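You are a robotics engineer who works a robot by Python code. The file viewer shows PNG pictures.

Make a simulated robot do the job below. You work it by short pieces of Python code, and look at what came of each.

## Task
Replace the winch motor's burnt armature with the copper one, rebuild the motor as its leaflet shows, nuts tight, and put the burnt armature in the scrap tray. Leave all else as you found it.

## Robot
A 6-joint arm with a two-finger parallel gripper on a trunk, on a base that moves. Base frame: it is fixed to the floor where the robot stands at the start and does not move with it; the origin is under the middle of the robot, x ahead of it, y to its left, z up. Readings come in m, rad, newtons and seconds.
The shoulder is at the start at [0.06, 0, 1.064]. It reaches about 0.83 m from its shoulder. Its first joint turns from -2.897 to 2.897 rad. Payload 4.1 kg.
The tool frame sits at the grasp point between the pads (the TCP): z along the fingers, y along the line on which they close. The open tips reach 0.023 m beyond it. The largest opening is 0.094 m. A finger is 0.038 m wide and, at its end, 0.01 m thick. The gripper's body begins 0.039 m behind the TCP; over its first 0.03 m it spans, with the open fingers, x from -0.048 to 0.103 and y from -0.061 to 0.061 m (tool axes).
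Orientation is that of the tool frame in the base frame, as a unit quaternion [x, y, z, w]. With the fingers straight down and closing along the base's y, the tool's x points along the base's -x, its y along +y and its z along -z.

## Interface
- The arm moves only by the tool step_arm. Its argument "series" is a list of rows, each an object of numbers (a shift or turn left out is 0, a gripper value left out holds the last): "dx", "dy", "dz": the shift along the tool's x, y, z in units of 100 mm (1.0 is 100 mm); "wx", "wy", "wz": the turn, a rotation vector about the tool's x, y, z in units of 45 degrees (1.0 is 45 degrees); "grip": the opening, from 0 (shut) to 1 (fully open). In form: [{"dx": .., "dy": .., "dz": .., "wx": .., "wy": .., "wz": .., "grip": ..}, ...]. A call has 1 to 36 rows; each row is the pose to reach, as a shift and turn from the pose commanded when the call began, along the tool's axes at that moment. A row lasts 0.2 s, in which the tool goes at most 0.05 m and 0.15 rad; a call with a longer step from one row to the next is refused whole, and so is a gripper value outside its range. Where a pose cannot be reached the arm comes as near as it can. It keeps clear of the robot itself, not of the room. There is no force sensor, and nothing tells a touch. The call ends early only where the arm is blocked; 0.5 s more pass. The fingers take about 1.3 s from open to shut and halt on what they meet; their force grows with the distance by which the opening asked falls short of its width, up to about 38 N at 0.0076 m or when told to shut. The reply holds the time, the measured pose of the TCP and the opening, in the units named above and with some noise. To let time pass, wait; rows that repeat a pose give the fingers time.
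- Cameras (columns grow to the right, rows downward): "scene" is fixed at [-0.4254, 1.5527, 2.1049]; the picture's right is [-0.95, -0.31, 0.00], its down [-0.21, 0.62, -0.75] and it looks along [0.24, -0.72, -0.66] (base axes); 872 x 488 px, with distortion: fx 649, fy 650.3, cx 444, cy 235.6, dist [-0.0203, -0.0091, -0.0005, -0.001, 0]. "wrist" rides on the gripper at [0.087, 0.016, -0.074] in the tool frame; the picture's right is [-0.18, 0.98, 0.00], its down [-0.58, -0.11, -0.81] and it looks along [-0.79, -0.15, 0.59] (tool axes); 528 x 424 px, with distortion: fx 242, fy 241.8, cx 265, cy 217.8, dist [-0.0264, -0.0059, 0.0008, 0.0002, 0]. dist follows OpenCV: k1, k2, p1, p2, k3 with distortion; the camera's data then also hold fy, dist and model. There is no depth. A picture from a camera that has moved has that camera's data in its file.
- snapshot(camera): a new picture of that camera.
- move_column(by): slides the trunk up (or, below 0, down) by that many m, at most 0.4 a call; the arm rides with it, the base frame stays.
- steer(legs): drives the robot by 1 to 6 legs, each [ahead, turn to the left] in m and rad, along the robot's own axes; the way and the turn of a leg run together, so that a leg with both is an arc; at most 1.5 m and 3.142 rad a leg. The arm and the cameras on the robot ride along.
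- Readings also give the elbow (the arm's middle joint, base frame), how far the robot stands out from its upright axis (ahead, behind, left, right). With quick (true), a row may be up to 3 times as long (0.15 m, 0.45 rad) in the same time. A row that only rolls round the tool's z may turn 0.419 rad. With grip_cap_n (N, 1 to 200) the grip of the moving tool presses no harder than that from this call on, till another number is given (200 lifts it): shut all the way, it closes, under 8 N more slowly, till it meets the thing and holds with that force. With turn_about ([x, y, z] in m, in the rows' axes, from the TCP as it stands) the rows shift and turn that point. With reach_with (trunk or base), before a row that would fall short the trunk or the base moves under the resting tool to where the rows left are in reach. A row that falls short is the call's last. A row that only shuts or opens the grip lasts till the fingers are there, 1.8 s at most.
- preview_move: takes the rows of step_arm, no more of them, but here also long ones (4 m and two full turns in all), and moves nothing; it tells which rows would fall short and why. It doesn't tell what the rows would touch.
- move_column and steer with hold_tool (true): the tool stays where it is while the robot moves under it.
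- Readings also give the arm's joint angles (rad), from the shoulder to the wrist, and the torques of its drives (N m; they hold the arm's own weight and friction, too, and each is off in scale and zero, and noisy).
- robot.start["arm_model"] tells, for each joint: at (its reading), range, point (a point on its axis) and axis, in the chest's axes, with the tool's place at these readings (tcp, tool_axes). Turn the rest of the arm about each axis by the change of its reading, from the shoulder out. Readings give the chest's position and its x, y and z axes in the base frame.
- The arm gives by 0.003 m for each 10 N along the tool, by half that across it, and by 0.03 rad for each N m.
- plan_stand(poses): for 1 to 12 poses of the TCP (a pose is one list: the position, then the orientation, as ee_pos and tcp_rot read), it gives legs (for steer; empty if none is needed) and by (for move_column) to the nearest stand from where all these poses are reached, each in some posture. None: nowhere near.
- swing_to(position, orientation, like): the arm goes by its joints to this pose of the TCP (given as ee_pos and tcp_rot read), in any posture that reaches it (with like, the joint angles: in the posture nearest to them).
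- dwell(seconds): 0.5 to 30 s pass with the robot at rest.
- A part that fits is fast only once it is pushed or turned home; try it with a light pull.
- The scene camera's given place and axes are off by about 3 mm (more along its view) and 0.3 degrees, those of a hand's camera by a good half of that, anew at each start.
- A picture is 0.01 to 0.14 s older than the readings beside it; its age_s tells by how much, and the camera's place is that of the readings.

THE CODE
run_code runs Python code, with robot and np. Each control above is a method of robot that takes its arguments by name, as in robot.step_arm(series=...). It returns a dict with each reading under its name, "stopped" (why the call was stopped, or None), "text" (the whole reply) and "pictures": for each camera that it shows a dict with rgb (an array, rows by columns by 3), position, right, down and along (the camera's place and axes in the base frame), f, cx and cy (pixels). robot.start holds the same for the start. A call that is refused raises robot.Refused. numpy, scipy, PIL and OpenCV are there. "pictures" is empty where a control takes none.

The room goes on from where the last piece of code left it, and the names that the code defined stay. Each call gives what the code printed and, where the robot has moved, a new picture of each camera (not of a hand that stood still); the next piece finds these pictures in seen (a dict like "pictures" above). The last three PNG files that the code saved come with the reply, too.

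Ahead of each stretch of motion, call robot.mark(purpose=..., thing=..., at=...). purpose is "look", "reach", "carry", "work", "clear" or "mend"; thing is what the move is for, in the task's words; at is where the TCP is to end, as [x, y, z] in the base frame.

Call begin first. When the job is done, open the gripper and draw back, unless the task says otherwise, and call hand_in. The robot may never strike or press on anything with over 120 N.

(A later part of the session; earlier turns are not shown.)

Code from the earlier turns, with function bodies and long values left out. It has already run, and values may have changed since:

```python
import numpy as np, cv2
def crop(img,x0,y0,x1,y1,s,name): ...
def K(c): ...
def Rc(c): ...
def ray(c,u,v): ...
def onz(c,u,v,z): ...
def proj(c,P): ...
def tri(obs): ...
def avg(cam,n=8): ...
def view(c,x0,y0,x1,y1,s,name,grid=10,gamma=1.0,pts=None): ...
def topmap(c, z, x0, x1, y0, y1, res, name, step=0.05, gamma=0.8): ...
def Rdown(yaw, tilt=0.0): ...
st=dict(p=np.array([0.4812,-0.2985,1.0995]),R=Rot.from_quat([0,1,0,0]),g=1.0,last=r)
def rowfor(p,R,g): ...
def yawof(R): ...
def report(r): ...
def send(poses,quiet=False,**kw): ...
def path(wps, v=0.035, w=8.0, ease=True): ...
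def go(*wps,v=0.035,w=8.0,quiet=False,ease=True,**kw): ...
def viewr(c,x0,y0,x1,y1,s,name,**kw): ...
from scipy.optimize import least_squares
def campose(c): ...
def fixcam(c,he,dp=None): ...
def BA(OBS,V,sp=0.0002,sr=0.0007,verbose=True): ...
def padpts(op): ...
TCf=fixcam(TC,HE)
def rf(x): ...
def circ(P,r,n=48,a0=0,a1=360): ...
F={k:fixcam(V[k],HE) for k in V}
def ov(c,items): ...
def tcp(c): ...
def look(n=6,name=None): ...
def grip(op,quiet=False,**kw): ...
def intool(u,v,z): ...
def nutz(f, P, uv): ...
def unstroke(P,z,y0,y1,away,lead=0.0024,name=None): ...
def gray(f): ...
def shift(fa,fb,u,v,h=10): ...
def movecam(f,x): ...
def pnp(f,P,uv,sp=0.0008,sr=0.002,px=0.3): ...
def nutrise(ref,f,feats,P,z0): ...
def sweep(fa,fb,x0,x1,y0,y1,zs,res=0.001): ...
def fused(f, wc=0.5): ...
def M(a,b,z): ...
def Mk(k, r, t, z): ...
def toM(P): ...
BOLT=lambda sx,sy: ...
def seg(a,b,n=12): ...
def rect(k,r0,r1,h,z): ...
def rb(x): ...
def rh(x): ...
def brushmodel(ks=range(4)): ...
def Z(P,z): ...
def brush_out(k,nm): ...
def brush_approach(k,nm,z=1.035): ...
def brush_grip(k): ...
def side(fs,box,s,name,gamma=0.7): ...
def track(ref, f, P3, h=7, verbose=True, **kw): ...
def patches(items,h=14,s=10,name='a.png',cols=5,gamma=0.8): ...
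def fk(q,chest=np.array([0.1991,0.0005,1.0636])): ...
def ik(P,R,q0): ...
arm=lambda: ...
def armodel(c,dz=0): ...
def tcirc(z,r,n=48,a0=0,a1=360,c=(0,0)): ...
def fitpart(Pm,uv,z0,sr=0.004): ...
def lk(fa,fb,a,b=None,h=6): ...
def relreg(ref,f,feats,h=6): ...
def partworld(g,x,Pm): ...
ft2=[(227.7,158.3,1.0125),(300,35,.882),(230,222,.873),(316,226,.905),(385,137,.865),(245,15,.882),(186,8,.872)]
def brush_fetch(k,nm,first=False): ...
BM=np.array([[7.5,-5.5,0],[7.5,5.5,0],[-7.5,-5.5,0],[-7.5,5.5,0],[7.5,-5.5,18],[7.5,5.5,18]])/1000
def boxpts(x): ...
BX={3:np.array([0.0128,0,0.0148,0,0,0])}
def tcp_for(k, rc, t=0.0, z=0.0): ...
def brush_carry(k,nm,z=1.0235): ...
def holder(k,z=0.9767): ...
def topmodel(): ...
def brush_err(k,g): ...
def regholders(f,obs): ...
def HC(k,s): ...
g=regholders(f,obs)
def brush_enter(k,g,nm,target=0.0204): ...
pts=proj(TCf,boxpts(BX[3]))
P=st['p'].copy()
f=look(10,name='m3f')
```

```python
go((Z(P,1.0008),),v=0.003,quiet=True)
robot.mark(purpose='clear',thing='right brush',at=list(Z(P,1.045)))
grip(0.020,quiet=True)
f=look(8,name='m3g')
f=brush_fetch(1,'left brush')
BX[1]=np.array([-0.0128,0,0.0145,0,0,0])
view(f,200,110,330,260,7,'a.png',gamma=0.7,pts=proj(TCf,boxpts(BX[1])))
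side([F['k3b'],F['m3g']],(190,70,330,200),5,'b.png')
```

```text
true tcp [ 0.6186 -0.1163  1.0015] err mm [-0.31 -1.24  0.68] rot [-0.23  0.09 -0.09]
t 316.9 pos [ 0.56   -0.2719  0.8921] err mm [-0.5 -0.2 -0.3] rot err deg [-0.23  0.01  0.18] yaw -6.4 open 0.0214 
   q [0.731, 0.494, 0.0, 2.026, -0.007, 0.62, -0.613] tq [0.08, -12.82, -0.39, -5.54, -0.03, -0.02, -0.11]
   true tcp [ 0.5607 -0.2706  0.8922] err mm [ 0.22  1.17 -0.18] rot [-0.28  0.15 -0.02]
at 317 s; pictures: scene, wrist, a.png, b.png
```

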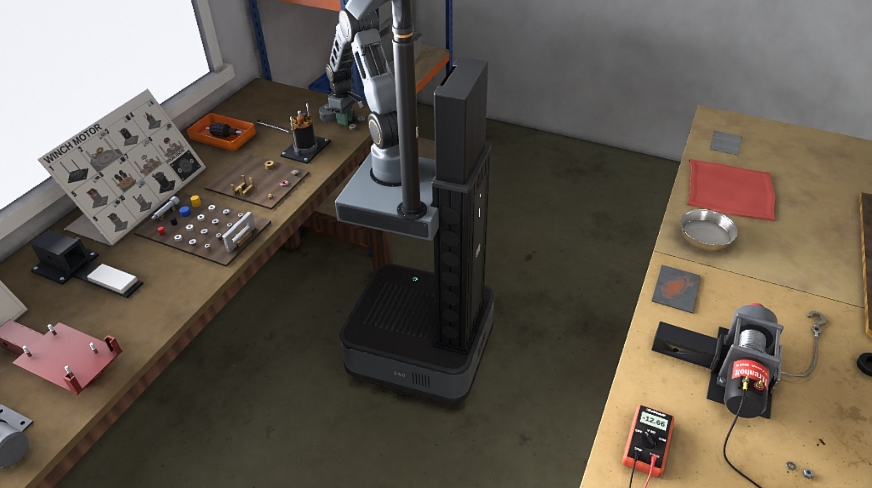

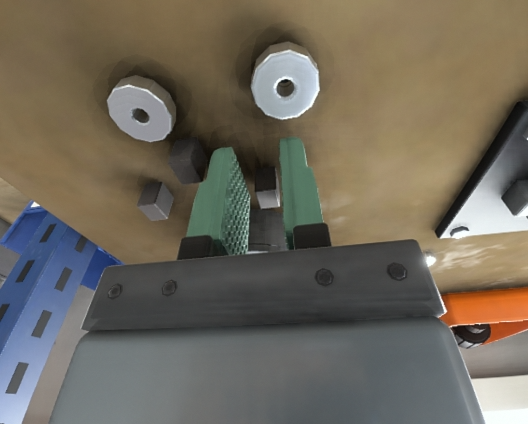

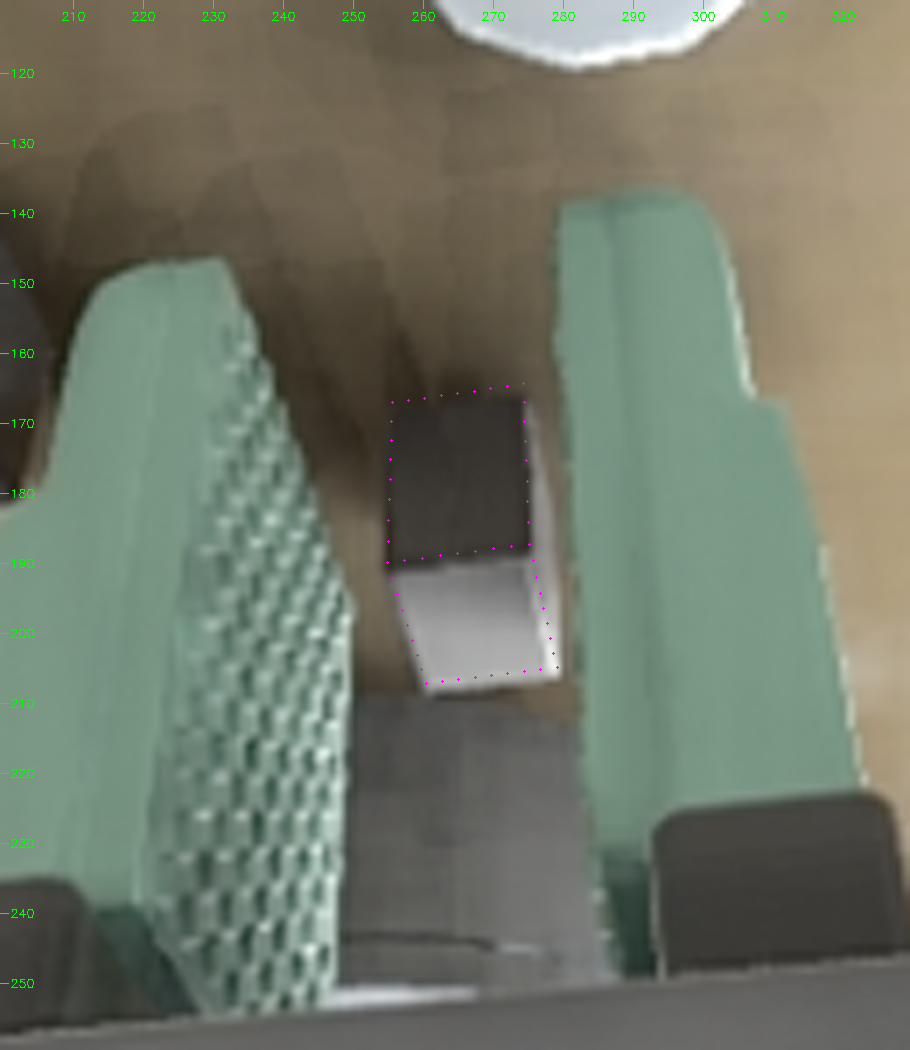

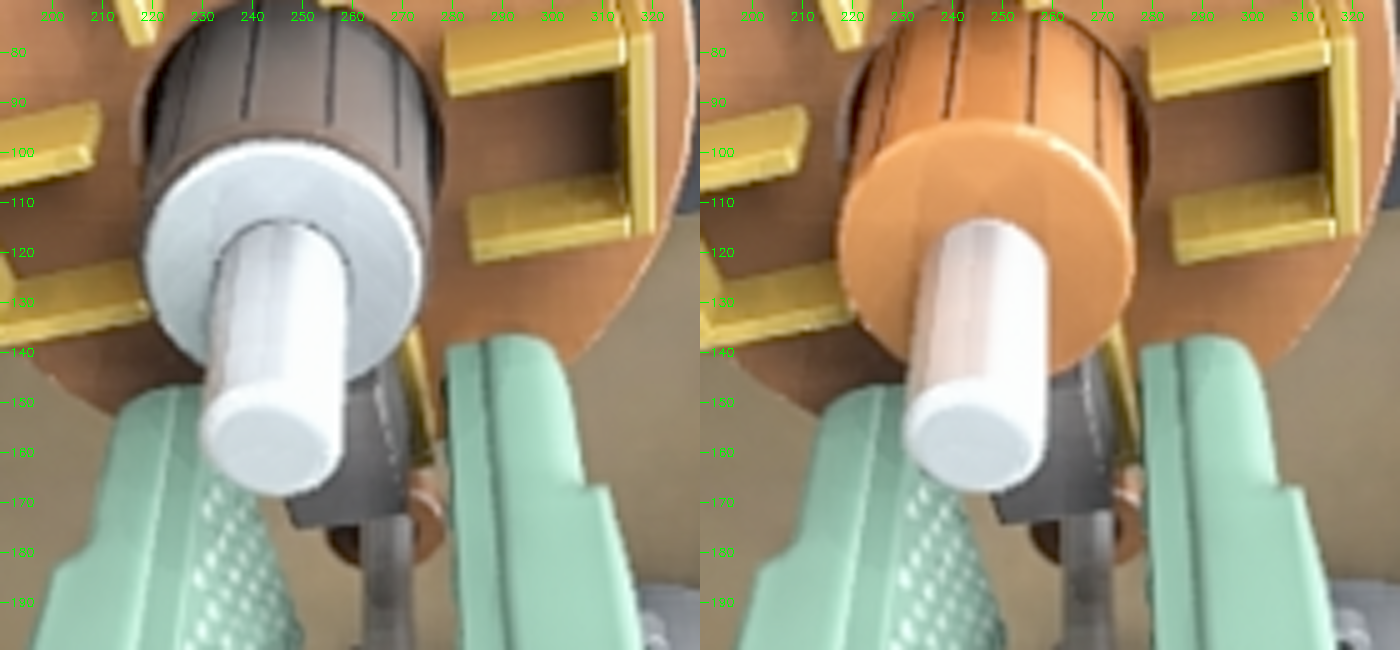

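```python
print(BM)
f=brush_carry(1,'left brush')
view(F['m1b'],220,140,310,230,9,'a.png',gamma=0.6,pts=proj(TCf,boxpts(BX[1])))
view(f,170,50,350,230,6,'b.png',gamma=0.7,pts=np.concatenate([proj(f,topmodel()),proj(TCf,boxpts(BX[1]))]))
```

```text
[[ 0.0075 -0.0055  0.    ]
 [ 0.0075  0.0055  0.    ]
 [-0.0075 -0.0055  0.    ]
 [-0.0075  0.0055  0.    ]
 [ 0.0075 -0.0055  0.018 ]
 [ 0.0075  0.0055  0.018 ]]
   true tcp [ 0.5607 -0.2705  0.8921] err mm [ 0.22  1.27 -0.28] rot [-0.28  0.15 -0.02]
t 322.7 pos [ 0.6255 -0.0493  1.0245] err mm [-1.  -0.4  1. ] rot err deg [ 0.16 -0.01  0.11] yaw -96.5 open 0.011 
   q [0.134, 0.129, 0.0, 2.07, 0.003, 0.944, 1.545] tq [0.37, -9.62, -0.46, -6.42, 0.08, -0.1, -0.15]
   true tcp [ 0.6257 -0.0489  1.0253] err mm [-0.82 -0.06  1.78] rot [0.17 0.04 0.29]
at 323 s; pictures: scene, wrist, a.png, b.png
```

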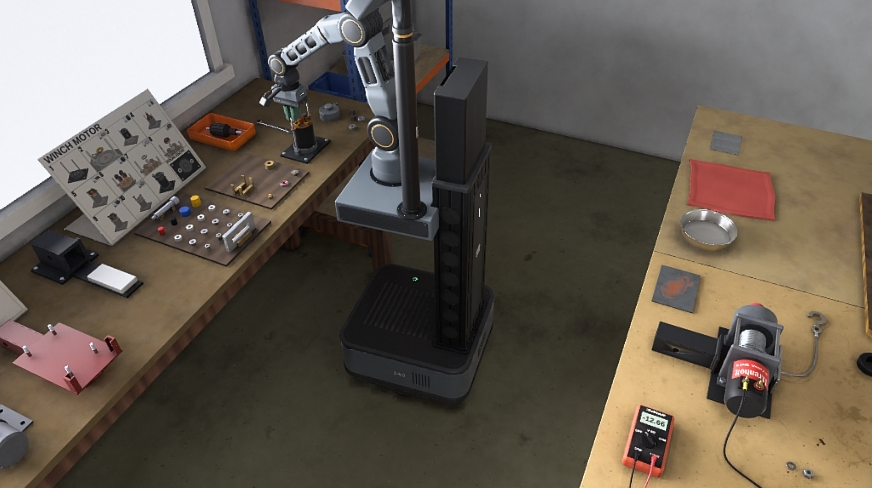

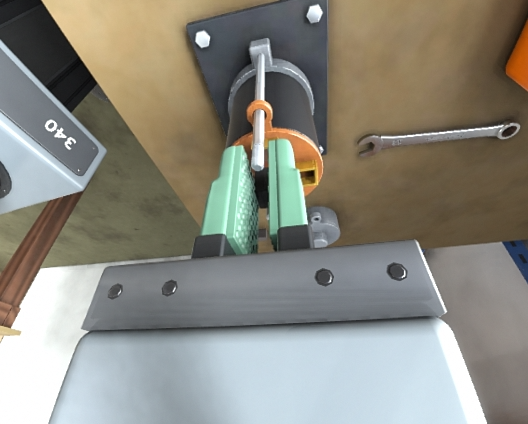

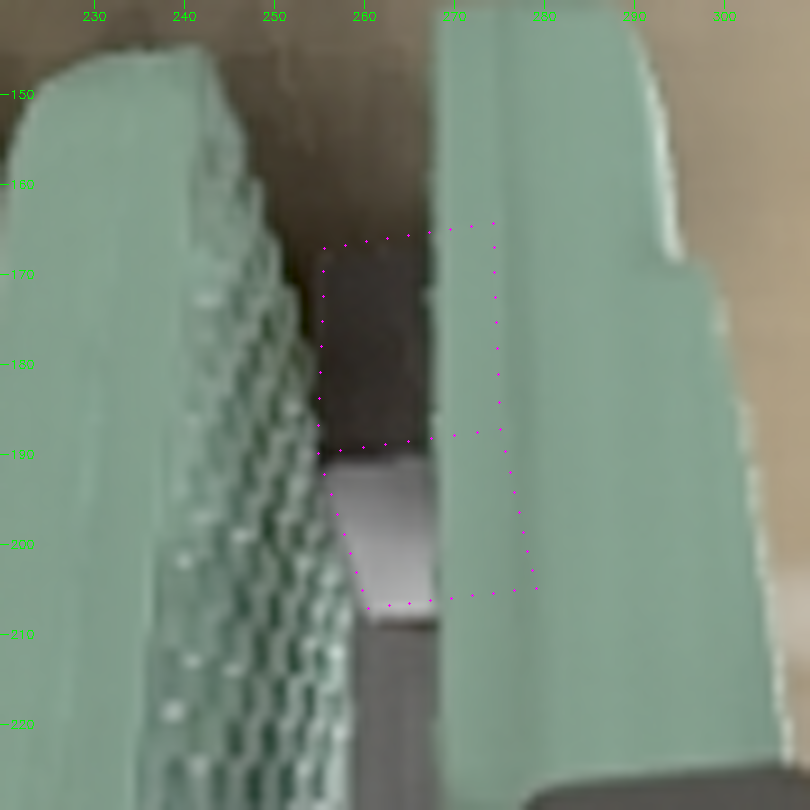

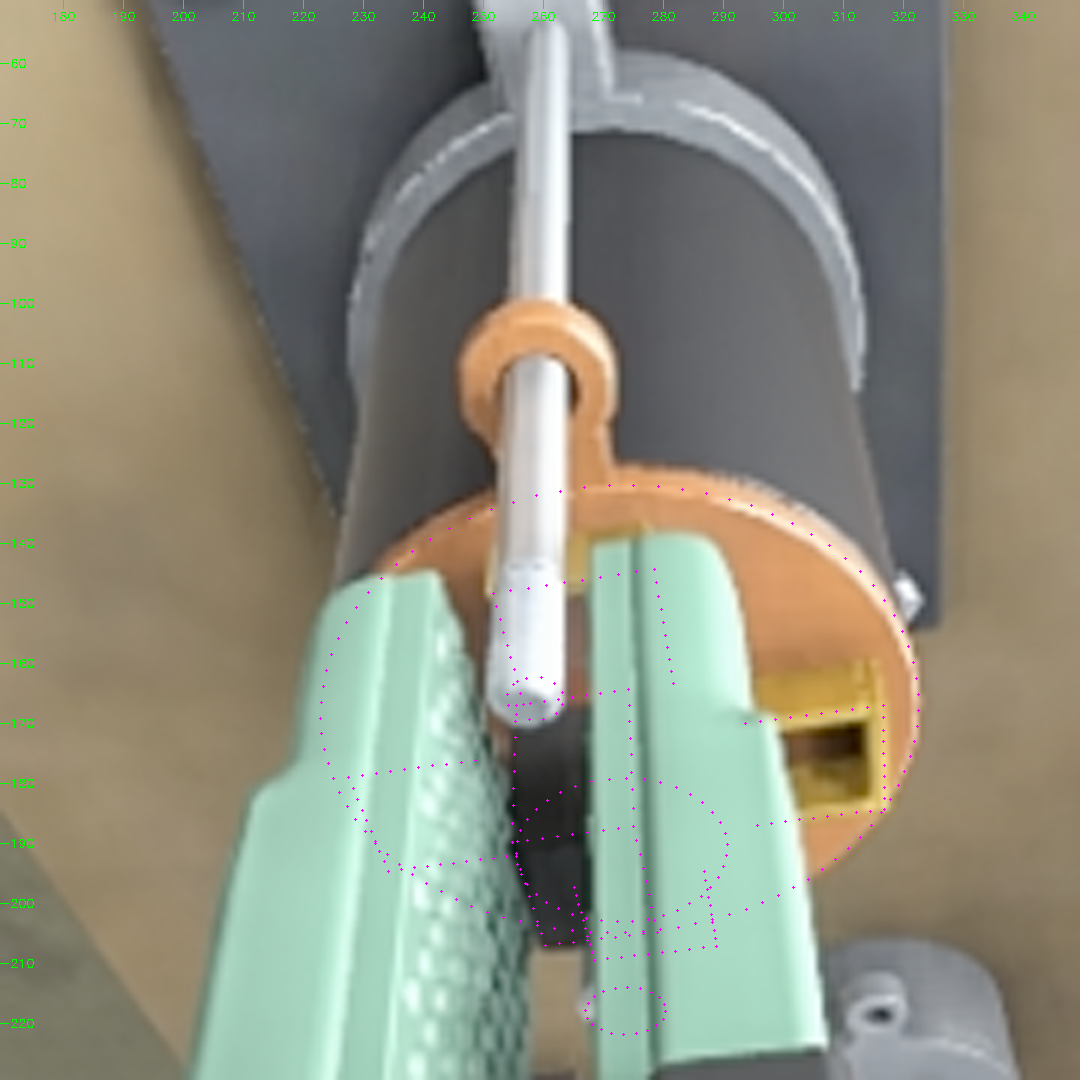

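```python
side([F['k1b'],F['k1c'],F['m1c']],(235,130,335,230),5.6,'a.png',gamma=0.55)
view(f,230,90,330,220,8,'b.png',gamma=0.55)
view(f,185,0,345,100,7,'c.png',gamma=0.7)
print([k for k in F.keys()])
print(ft2)
```

```text
['W0', 'W1', 'W2', 'W3', 'W4', 'n1a', 'n1b', 'n1c', 'n1d', 'n1e', 'n1z', 'p1', 'p1b', 'p1c', 'l0', 'l1', 'l1z', 'p2c', 'c0', 'c1', 'c2', 'c3', 'c4', 'c5', 'b0', 'b1', 'b2', 'b3', 'b4', 'b5', 'b6', 'b7', 'b8', 'k2a', 'k2b', 'k2c', 'k2d', 'k2e', 'k2f', 'k0a', 'k0b', 'k0c', 'k0e', 'k0f', 'k1a', 'k1b', 'k1c', 'k1e', 'k1f', 'k3a', 'k3b', 'k3c', 'k3e', 'k3f', 'w0', 'w1', 'w2', 'w3', 'w4', 'w5', 'w6', 'w7', 'w8', 'w9', 'q0', 'q1', 'q2', 'q3', 'q4', 'q5', 'q6', 'q7', 'a0', 'a1', 'a2', 'a3', 'a4', 'a5', 'a6', 'a7', 'u0', 'u1', 'u2', 'u3', 'u4', 'u5', 'u6', 'u7', 'u8', 'u9', 'u10', 'r0', 'r1', 'r2', 'r3', 'r4', 'r5', 'r6', 'm3a', 'm3b', 'm3c', 'm3cr', 'm3d', 'm3e', 'm3f', 'm3g', 'm1a', 'm1b', 'm1c']
[(227.7, 158.3, 1.0125), (300, 35, 0.882), (230, 222, 0.873), (316, 226, 0.905), (385, 137, 0.865), (245, 15, 0.882), (186, 8, 0.872)]
at 323 s; pictures: a.png, b.png, c.png
```

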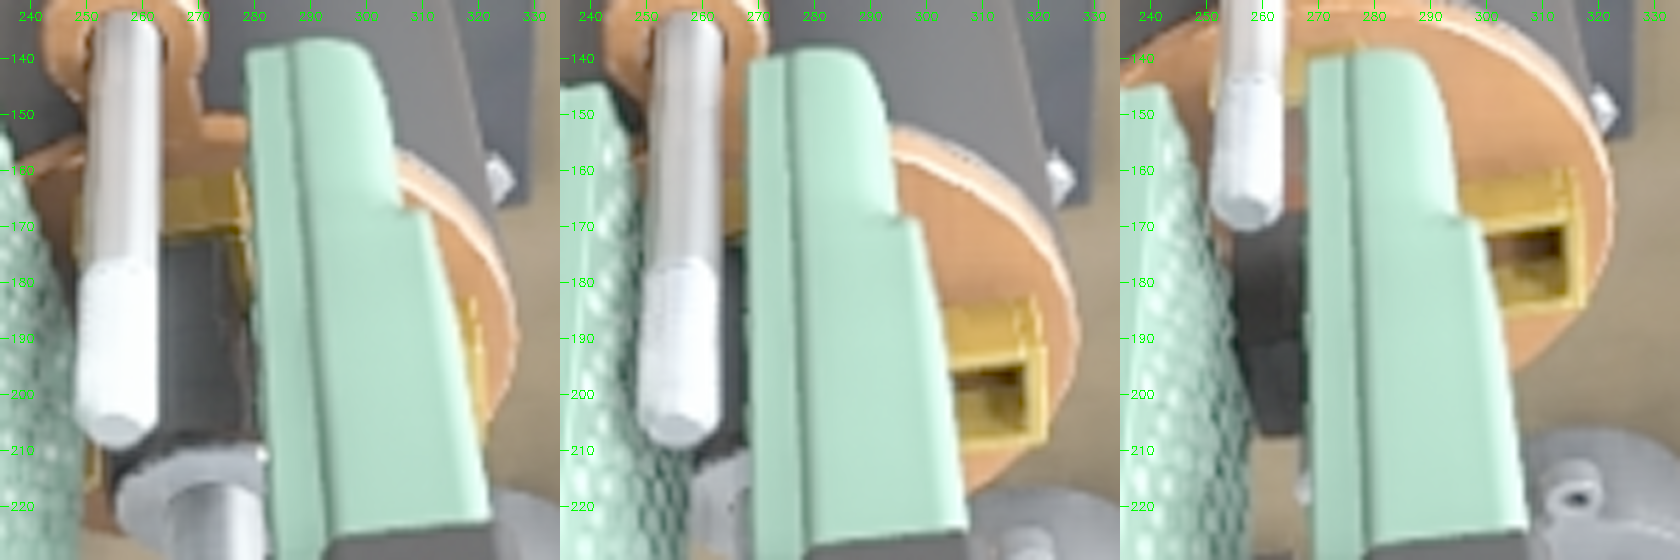

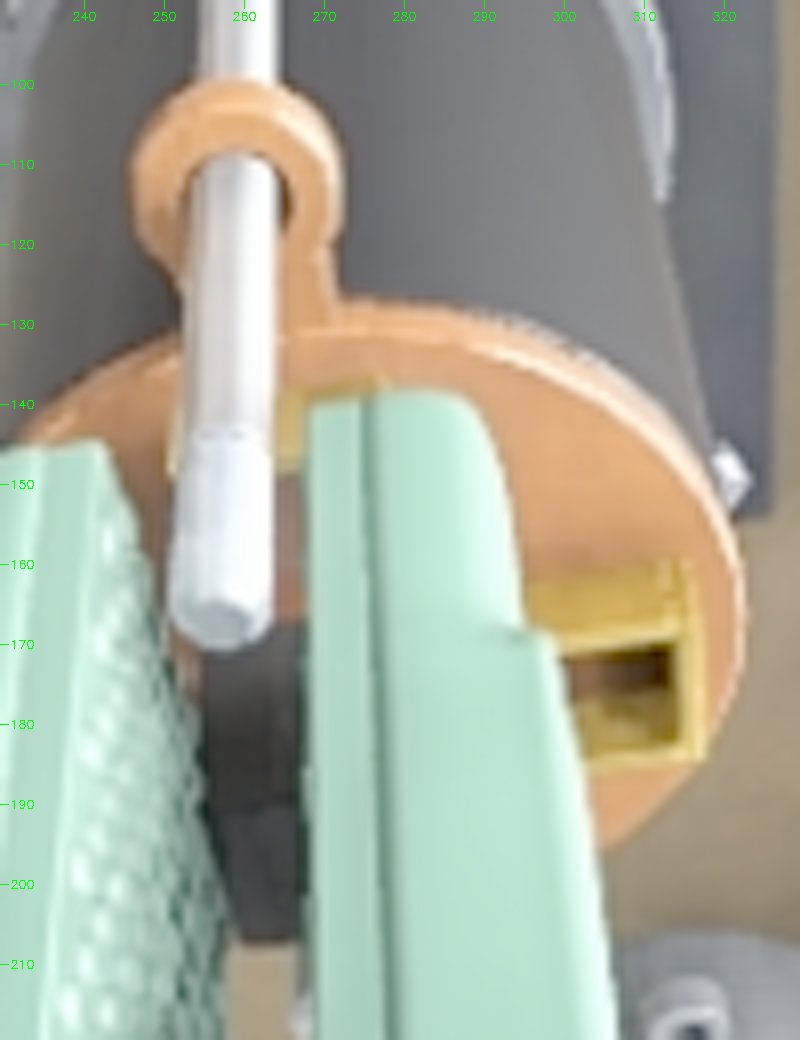

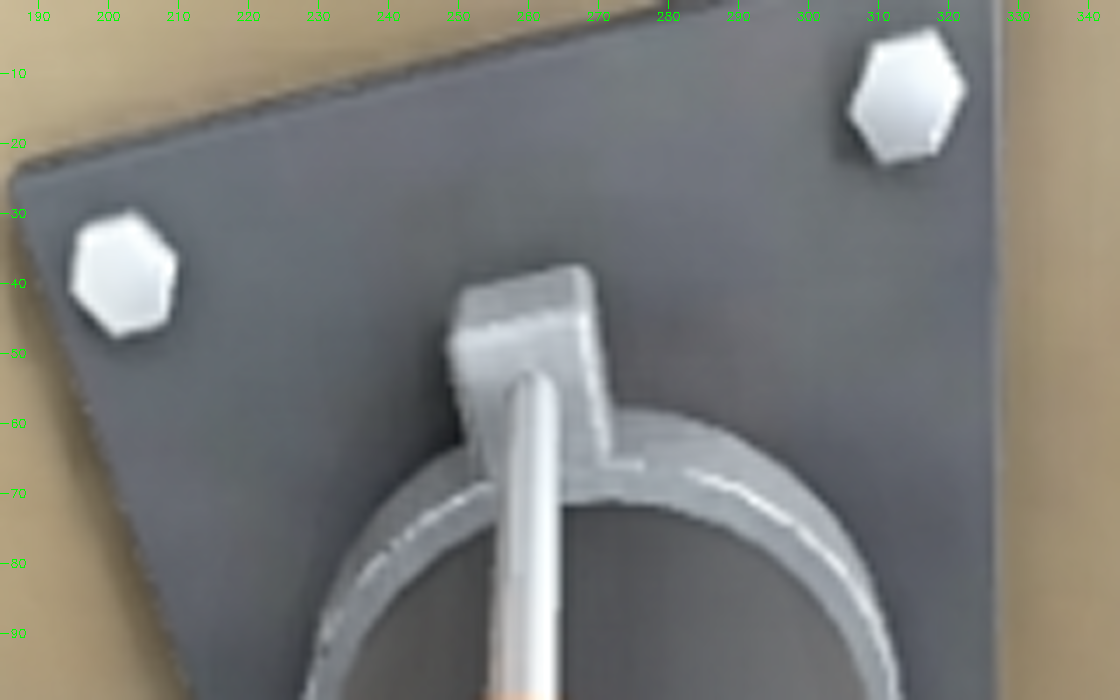

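```python
def fitbrush(x0,edges):
    # edges: list of (i,j,u,v): pixel lying on the model edge i-j ; fits x and z in the tool frame
    def res(p):
        x=x0.copy(); x[0]=p[0]; x[2]=p[1]; P=proj(TCf,BM+x[:3]); r=[]
        for i,j,u,v in edges:
            d=P[j]-P[i]; d/=np.linalg.norm(d); e=np.array([u,v])-P[i]; r.append((d[0]*e[1]-d[1]*e[0])/0.4)
        return np.r_[r,(p[1]-x0[2])/0.0004]
    s=least_squares(res,[x0[0],x0[2]],x_scale=1e-3); x=x0.copy(); x[0],x[2]=s.x; print('  brush',x[:3]*1000,s.fun.round(1)); return x
BX[1]=fitbrush(BX[1],[(0,1,261,190.3),(2,3,263,207.7),(4,5,264,167.6)])
f=F['m1c']
P3=[HC(0,1),HC(0,-1),M(0,.047,1.0125),HC(1,-1)]
print(proj(f,P3).round(1)); 
ref=F['k1c']; print(toM(ref['tcp'])*1000, proj(ref,P3).round(1))
view(ref,235,100,335,230,8,'a.png',gamma=0.45,pts=np.concatenate([proj(ref,topmodel()),proj(TCf,boxpts(BX[1]))]))
view(f,235,90,335,220,8,'b.png',gamma=0.45,pts=np.concatenate([proj(f,topmodel()),proj(TCf,boxpts(BX[1]))]))
view(F['k1b'],235,100,335,230,8,'c.png',gamma=0.45,pts=proj(TCf,boxpts(BX[1])))
```

```text
brush [-13.9735   0.      14.6156] [-0.4 -0.5  0.8  0.3]
[[317.  166.8]
 [317.2 184.6]
 [258.7 166. ]
 [278.8 144. ]]
[  -0.6491   33.5947 1002.4919] [[322.  190.2]
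 [321.9 207.3]
 [258.1 201.5]
 [280.4 167.9]]
at 323 s; pictures: a.png, b.png, c.png
```

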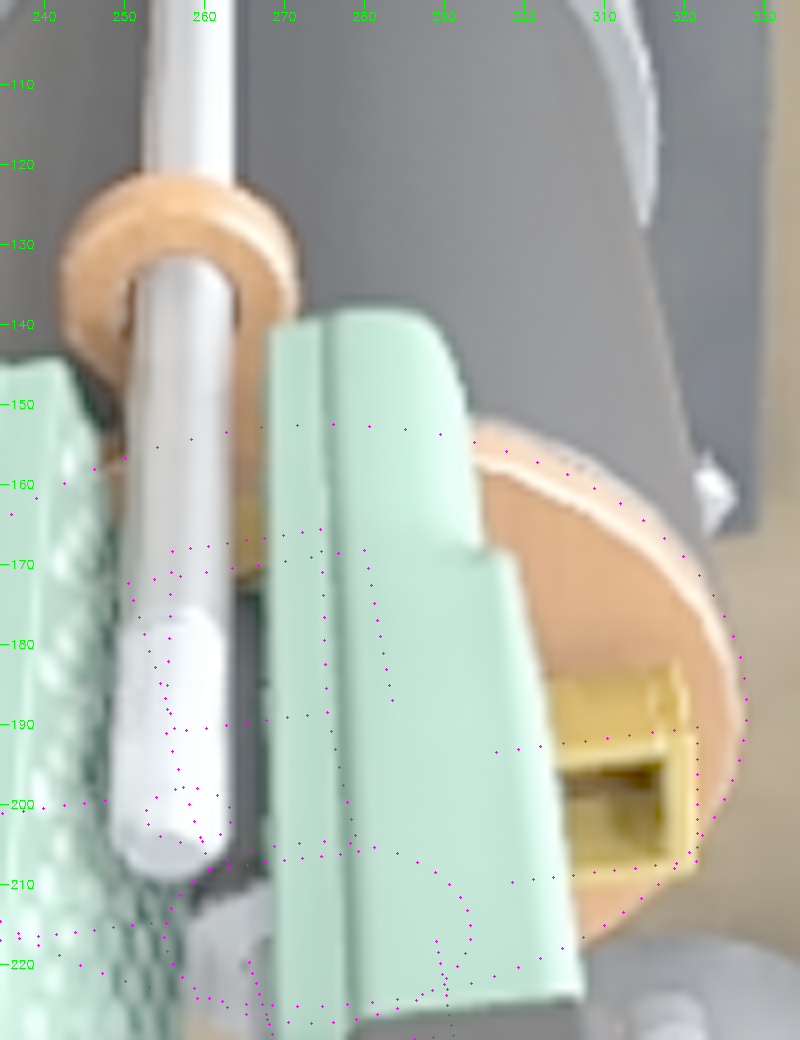

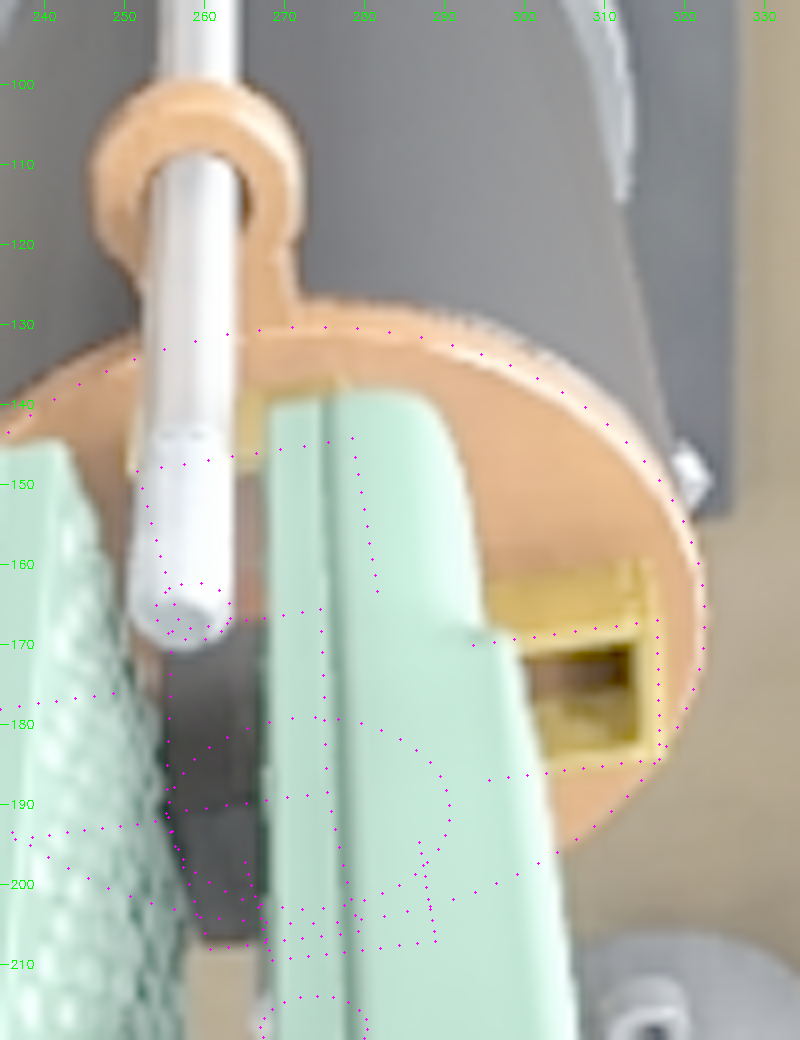

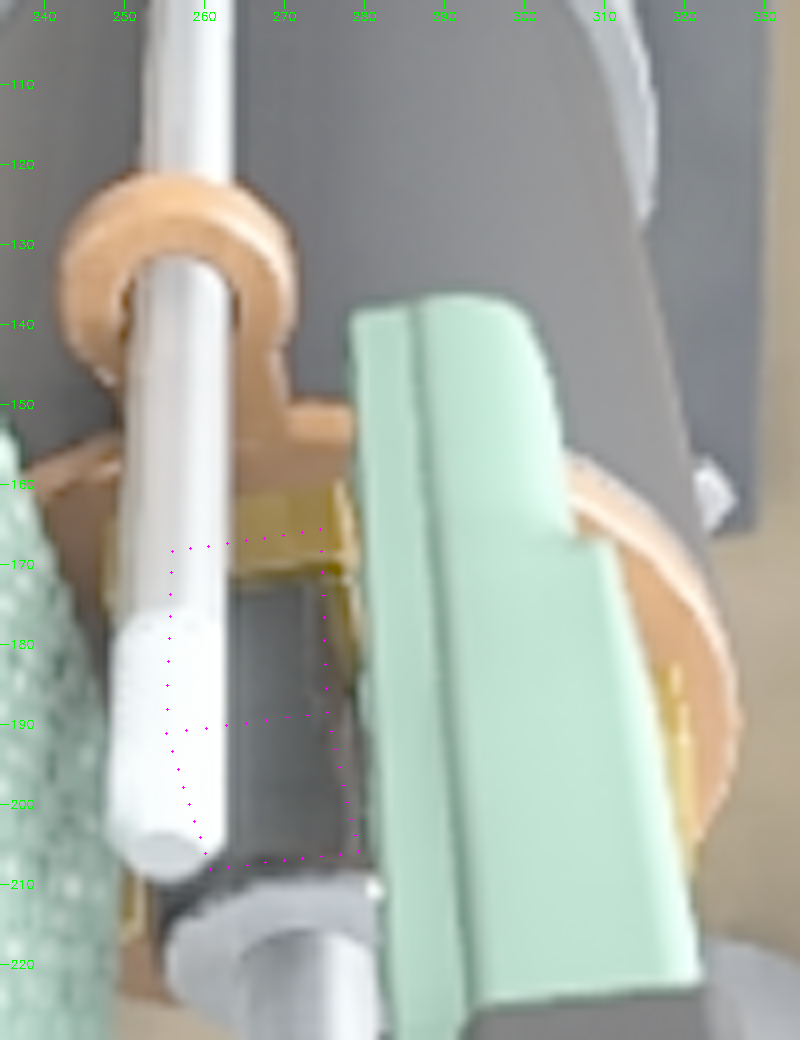

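```python
def HI(k,s): return Mk(k,0.0289,s*0.0064,0.9767)
def earpts(g,s=1,r=0.0072):
    p=proj(g,np.concatenate([circ(M(0,s*.047,z),r,120) for z in (0.9685,0.9645)])); return np.array([p[:,0].min(),p[:,0].max(),p[:,1].min()])
def regplate(f,P3,uv,ear,s=1):
    def res(x):
        g=movecam(f,x)
        return np.r_[((proj(g,P3)-uv)/0.4).ravel(),(earpts(g,s)-ear)/0.4,x[:3]/0.0008,x[3:]/0.002]
    q=least_squares(res,np.zeros(6),x_scale=1e-3,loss='soft_l1'); g=movecam(f,q.x)
    print('  res',(q.fun[:-6]*0.4).round(1),'tcpM',(toM(g['tcp'])*1000).round(2)); return g
gr=regplate(ref,[HI(0,1),HI(0,-1),HC(0,-1)],np.array([(317.8,193.8),(317.7,206.3),(321.6,208.7)]),[242,271.8,121])
g=regplate(f,[HI(0,1),HI(0,-1),HC(0,-1),HC(1,1)],np.array([(313.7,169.8),(313.8,182.3),(317.2,184.4),(250.6,148.5)]),[245.7,272.2,99.3])
print('stud ref',toM(onz(gr,255.7,206.5,1.0125))*1000,'now',toM(onz(g,257.2,167.3,1.0125))*1000)
print('cmd',toM(st['p'])*1000)
brush_err(1,g); brush_err(1,gr)
```

```text
res [-0.2  0.1  0.2  0.4 -0.6 -0.4  1.9 -0.  -0.2] tcpM [   0.12   33.58 1001.67]
  res [-0.2 -0.1  0.2  0.6 -0.4  0.2  0.2 -0.1  1.1 -0.4 -0.3] tcpM [  -0.14   33.88 1024.16]
stud ref [  -0.6786   44.9734 1012.5   ] now [  -0.5104   46.4636 1012.5   ]
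cmd [   0.    34.  1023.5]
   brush foot: r 19.98 t 0.10 z 991.5 yaw err 0.24
   brush foot: r 19.49 t -0.12 z 969.1 yaw err -0.02
at 323 s; pictures: none, as the robot has not moved
```

```python
def brush_enter(k,g,nm,target=0.0204,outer=0.0004):
    rc,t,z=brush_err(k,g)
    d=Mk(k,target,0,0)-Mk(k,rc,t,0); P=st['p']+d; o=Mk(k,outer,0,0)-Mk(k,0,0,0)
    robot.mark(purpose='carry',thing=nm,at=list(Z(P,1.0012)))
    go((Z(P+o,1.021),),(Z(P+o,1.0175),),(Z(P,1.0125),),(Z(P,1.0058),),v=0.004)
    f=look(10,name='m%dd'%k); F['m%dd'%k]=f=fused(f); return f
f=brush_enter(1,g,'left brush',0.0208)
view(f,235,100,335,230,8,'a.png',gamma=0.45,pts=proj(TCf,boxpts(BX[1])))
```

```text
brush foot: r 19.98 t 0.10 z 991.5 yaw err 0.24
t 324.1 pos [ 0.6276 -0.048   1.0081] err mm [0.9 0.  2.3] rot err deg [ 0.08 -0.09  0.11] yaw -96.5 open 0.011 
   q [0.133, 0.159, 0.0, 2.086, 0.002, 0.895, 1.548] tq [0.63, -7.35, -0.56, -5.03, 0.05, -0.17, -0.25]
   true tcp [ 0.627  -0.0502  1.0077] err mm [ 0.23 -2.12  1.85] rot [0.03 0.01 0.22]
at 324 s; pictures: scene, wrist, a.png
```

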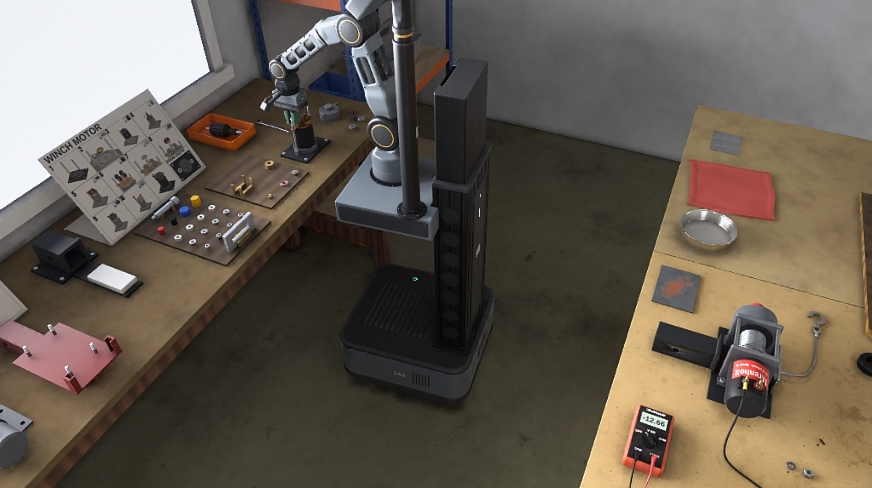

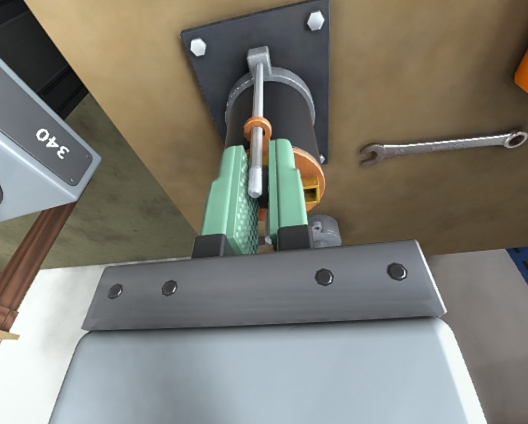

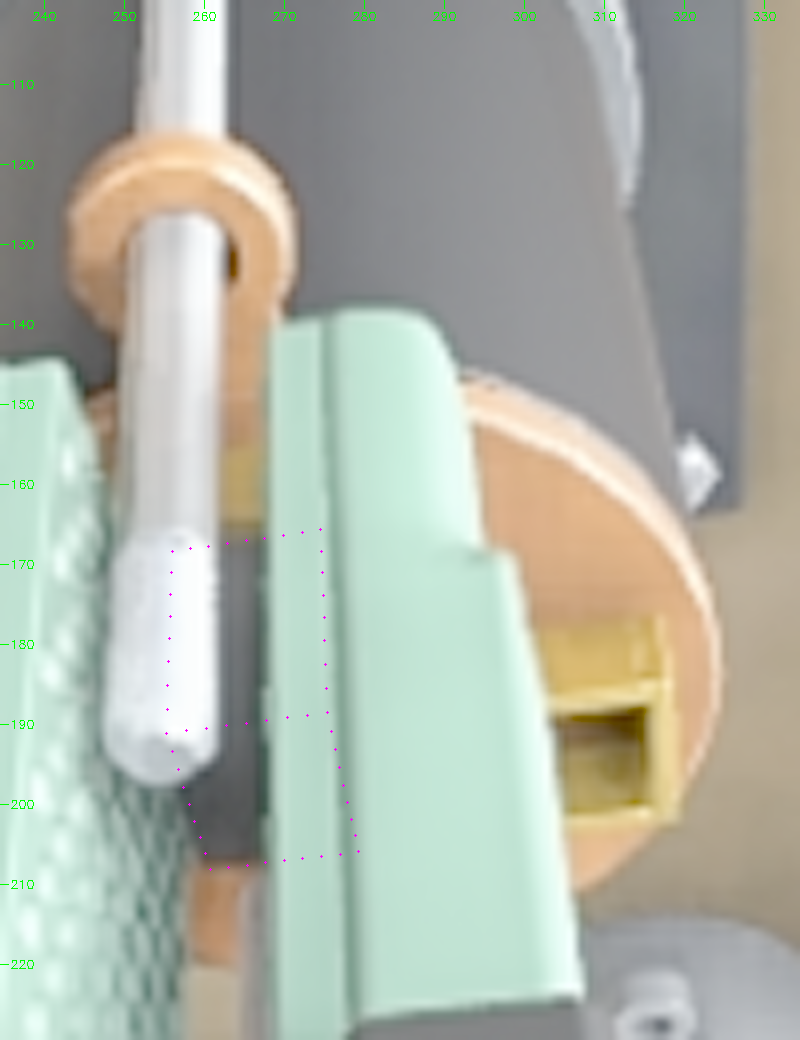

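```python
f0=F['m1d']; f0=movecam(f0,np.r_[0,0,1.0082-f0['tcp'][2],0,0,0])
g=regplate(f0,[HI(0,1),HI(0,-1),HC(0,-1)],np.array([(315.5,187.5),(315.3,200.2),(319.2,202.2)]),[242.7,271.5,115.7])
print('stud now',toM(onz(g,254.5,194,1.0125))*1000, 'cmd',toM(st['p'])*1000, 'ee',toM(np.array(st['last']['ee_pos']))*1000)
brush_err(1,g)
side([F['k1c'],F['m1c'],F['m1d']],(235,90,335,230),5.5,'a.png',gamma=0.6)
side([F['k1a'],F['k1b'],F['k1e']],(215,90,335,240),4.6,'b.png',gamma=0.6)
```

```text
res [-0.1  0.1  0.4  0.3 -0.4 -0.1  1.6 -0.4 -0.2] tcpM [   0.6    34.36 1008.15]
stud now [  -0.7811   46.3242 1012.5   ] cmd [   0.0989   34.8195 1005.8   ] ee [   0.9521   34.9677 1008.1   ]
   brush foot: r 20.40 t -0.65 z 975.5 yaw err 0.2
at 324 s; pictures: a.png, b.png
```

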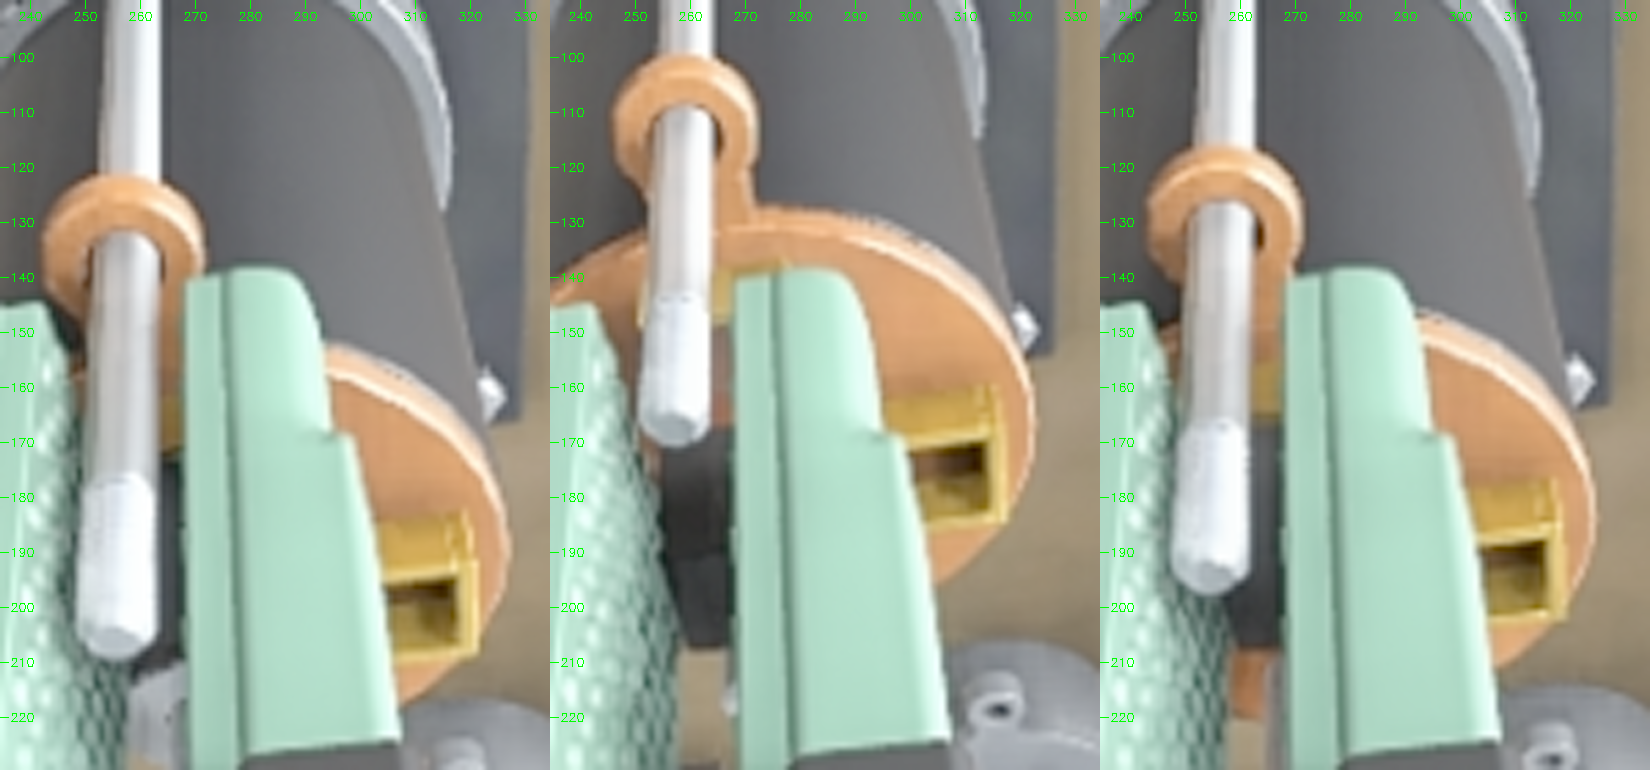

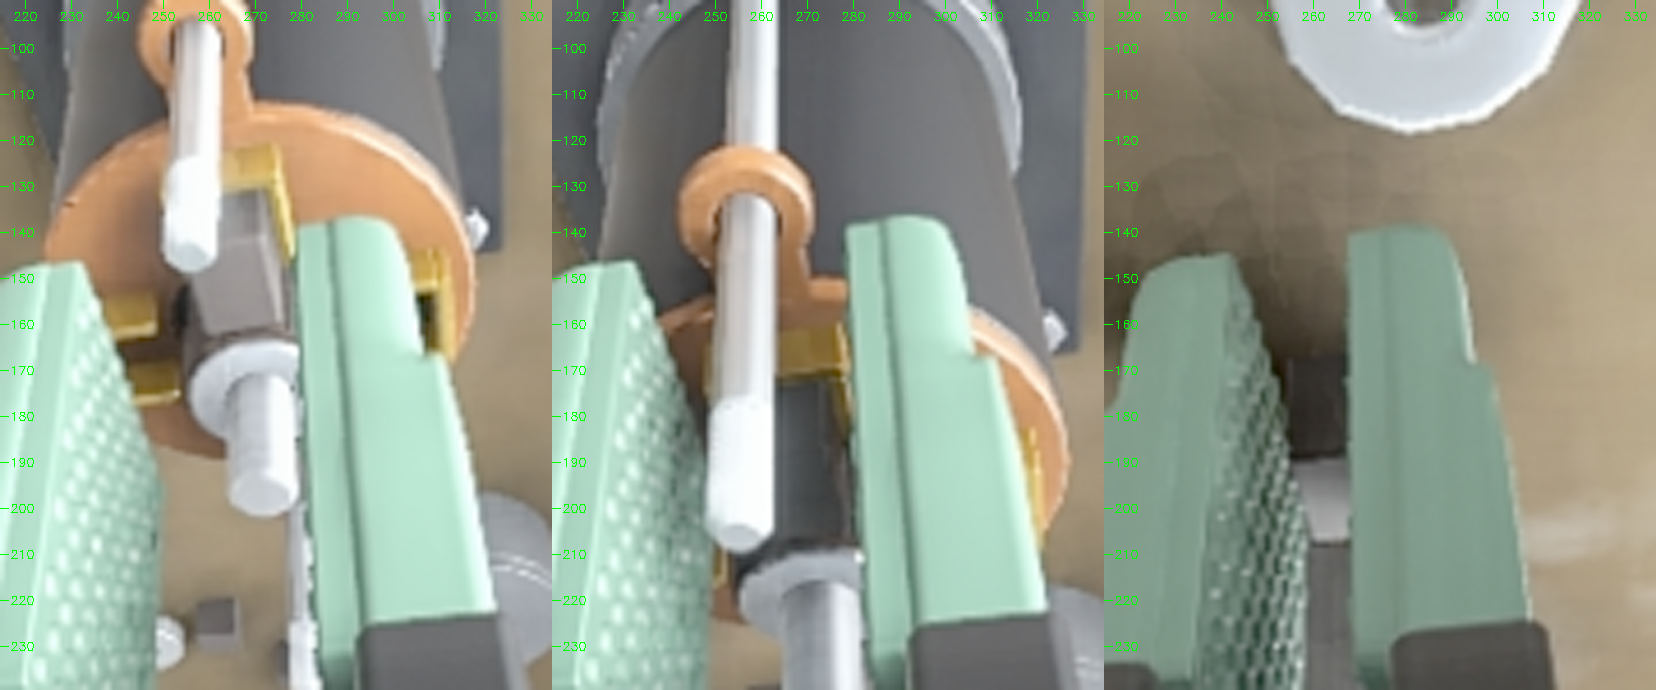

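```python
f=look(24,name='m1d2')
side([F['k1c'],f],(254,150,276,180),30,'a.png',gamma=0.6)
for nm in ['k1c','m1c','m1d2']:
    im=F[nm]['rgb'].astype(float)
    print(nm)
    for v in (range(158,178) if nm!='m1c' else range(136,172)): print(v,im[v,264:267].mean(0).round(),end='; ')
    print()
for lab,Pp in [('outer foot',Mk(1,0.0309,-0.002,0.9685)),('outer top',Mk(1,0.0309,-0.002,0.9767)),('inner top',Mk(1,0.0289,-0.002,0.9767))]:
    print(lab,proj(gr,Pp).round(1),proj(g,Pp).round(1))
```

```text
true tcp [ 0.627  -0.0502  1.0077] err mm [ 0.23 -2.12  1.85] rot [0.03 0.01 0.22]
k1c
158 [86. 56. 36.]; 159 [84. 56. 37.]; 160 [82. 57. 37.]; 161 [81. 56. 33.]; 162 [87. 64. 35.]; 163 [86. 65. 32.]; 164 [85. 64. 30.]; 165 [83. 61. 28.]; 166 [82. 60. 29.]; 167 [80. 58. 27.]; 168 [78. 56. 27.]; 169 [77. 56. 28.]; 170 [75. 56. 32.]; 171 [58. 46. 27.]; 172 [33. 28. 16.]; 173 [30. 30. 24.]; 174 [17. 19. 16.]; 175 [18. 21. 21.]; 176 [21. 25. 25.]; 177 [24. 28. 29.]; 
m1c
136 [175. 126.  92.]; 137 [171. 124.  89.]; 138 [170. 128.  86.]; 139 [167. 131.  81.]; 140 [163. 129.  73.]; 141 [165. 133.  74.]; 142 [167. 135.  76.]; 143 [169. 137.  78.]; 144 [169. 138.  80.]; 145 [169. 141.  84.]; 146 [170. 147.  93.]; 147 [149. 131.  85.]; 148 [140. 126.  92.]; 149 [105.  91.  70.]; 150 [94. 79. 67.]; 151 [96. 81. 71.]; 152 [98. 82. 73.]; 153 [99. 82. 73.]; 154 [101.  83.  74.]; 155 [104.  85.  75.]; 156 [106.  85.  76.]; 157 [106.  85.  75.]; 158 [106.  85.  75.]; 159 [107.  86.  75.]; 160 [109.  87.  75.]; 161 [108.  81.  70.]; 162 [110.  78.  66.]; 163 [111.  76.  63.]; 164 [111.  74.  61.]; 165 [109.  72.  58.]; 166 [107.  75.  63.]; 167 [81. 62. 55.]; 168 [55. 48. 45.]; 169 [49. 48. 47.]; 170 [46. 47. 46.]; 171 [44. 44. 43.]; 
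m1d2
158 [125.  94.  39.]; 159 [122.  92.  39.]; 160 [122.  93.  40.]; 161 [119.  90.  39.]; 162 [119.  90.  40.]; 163 [119.  92.  44.]; 164 [107.  85.  43.]; 165 [76. 61. 29.]; 166 [68. 59. 37.]; 167 [56. 51. 40.]; 168 [46. 45. 41.]; 169 [46. 46. 46.]; 170 [47. 49. 49.]; 171 [47. 49. 49.]; 172 [48. 51. 50.]; 173 [46. 49. 49.]; 174 [46. 49. 49.]; 175 [45. 47. 47.]; 176 [43. 46. 47.]; 177 [41. 44. 45.]; 
outer foot [[267.2 160.8]] [[266.6 154.9]]
outer top [[267.3 170.8]] [[266.7 164.2]]
inner top [[268.  173.4]] [[267.3 166.9]]
at 324 s; pictures: a.png
```

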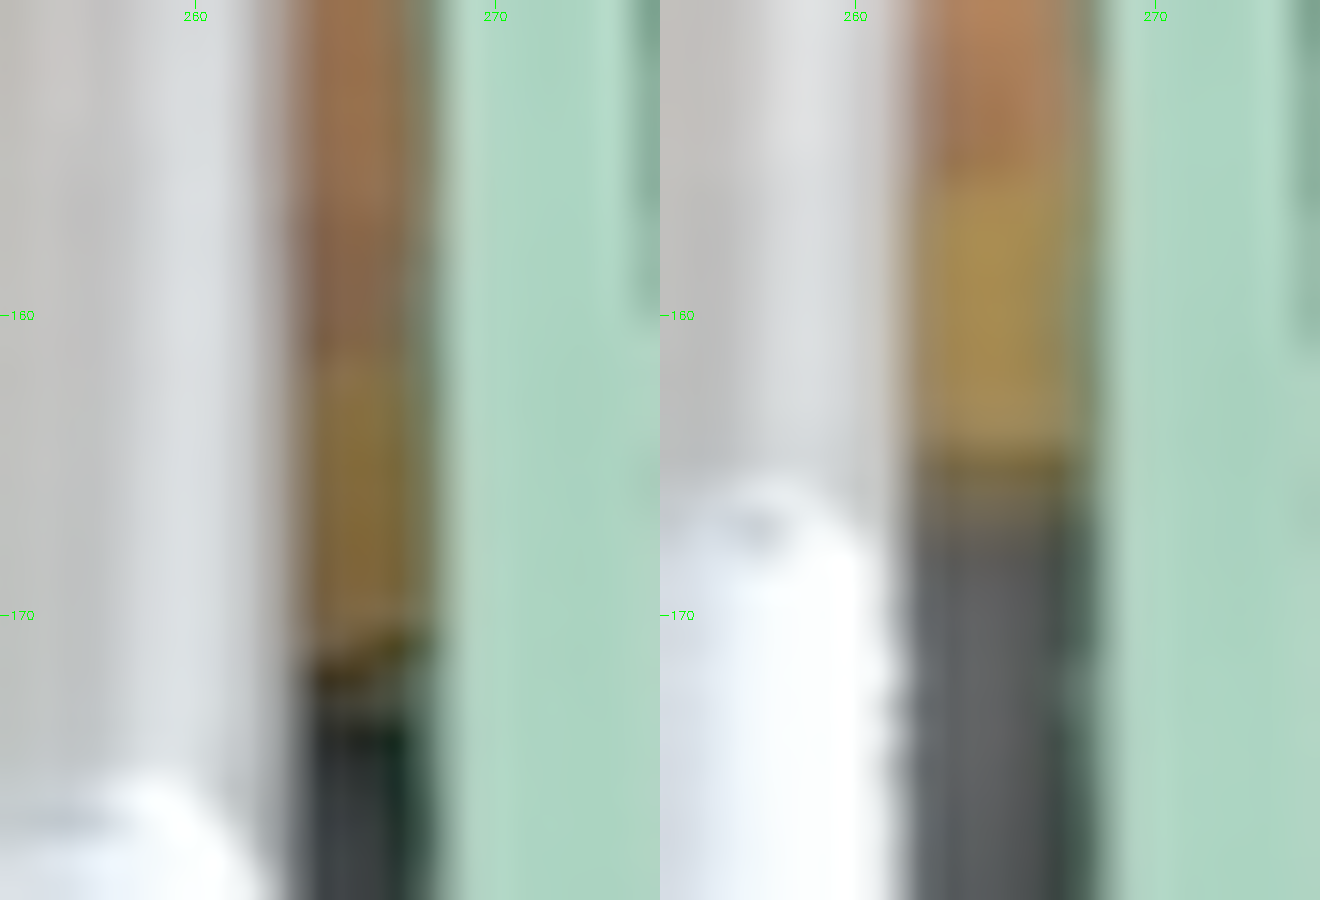

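```python
P=st['p']+M(-0.0005,-0.0008,0)-M(0,0,0)
robot.mark(purpose='mend',thing='left brush',at=list(Z(P,1.0012)))
go((Z(st['p'],1.009),),(Z(P,1.0105),),(Z(P,1.0045),),v=0.003)
f=look(10,name='m1e')
side([F['k1c'],F['m1d'],f],(235,90,335,230),5.5,'a.png',gamma=0.6)
```

```text
t 325.3 pos [ 0.6268 -0.0483  1.0096] err mm [0.7 0.5 5.1] rot err deg [ 0.08 -0.09  0.11] yaw -96.5 open 0.011 
   q [0.134, 0.157, 0.0, 2.089, 0.003, 0.895, 1.546] tq [0.23, -7.43, -0.5, -4.46, -0.04, -0.29, -0.14]
   true tcp [ 0.6261 -0.0488  1.0081] err mm [-0.08 -0.01  3.63] rot [0.11 0.   0.29]
at 325 s; pictures: scene, wrist, a.png
```

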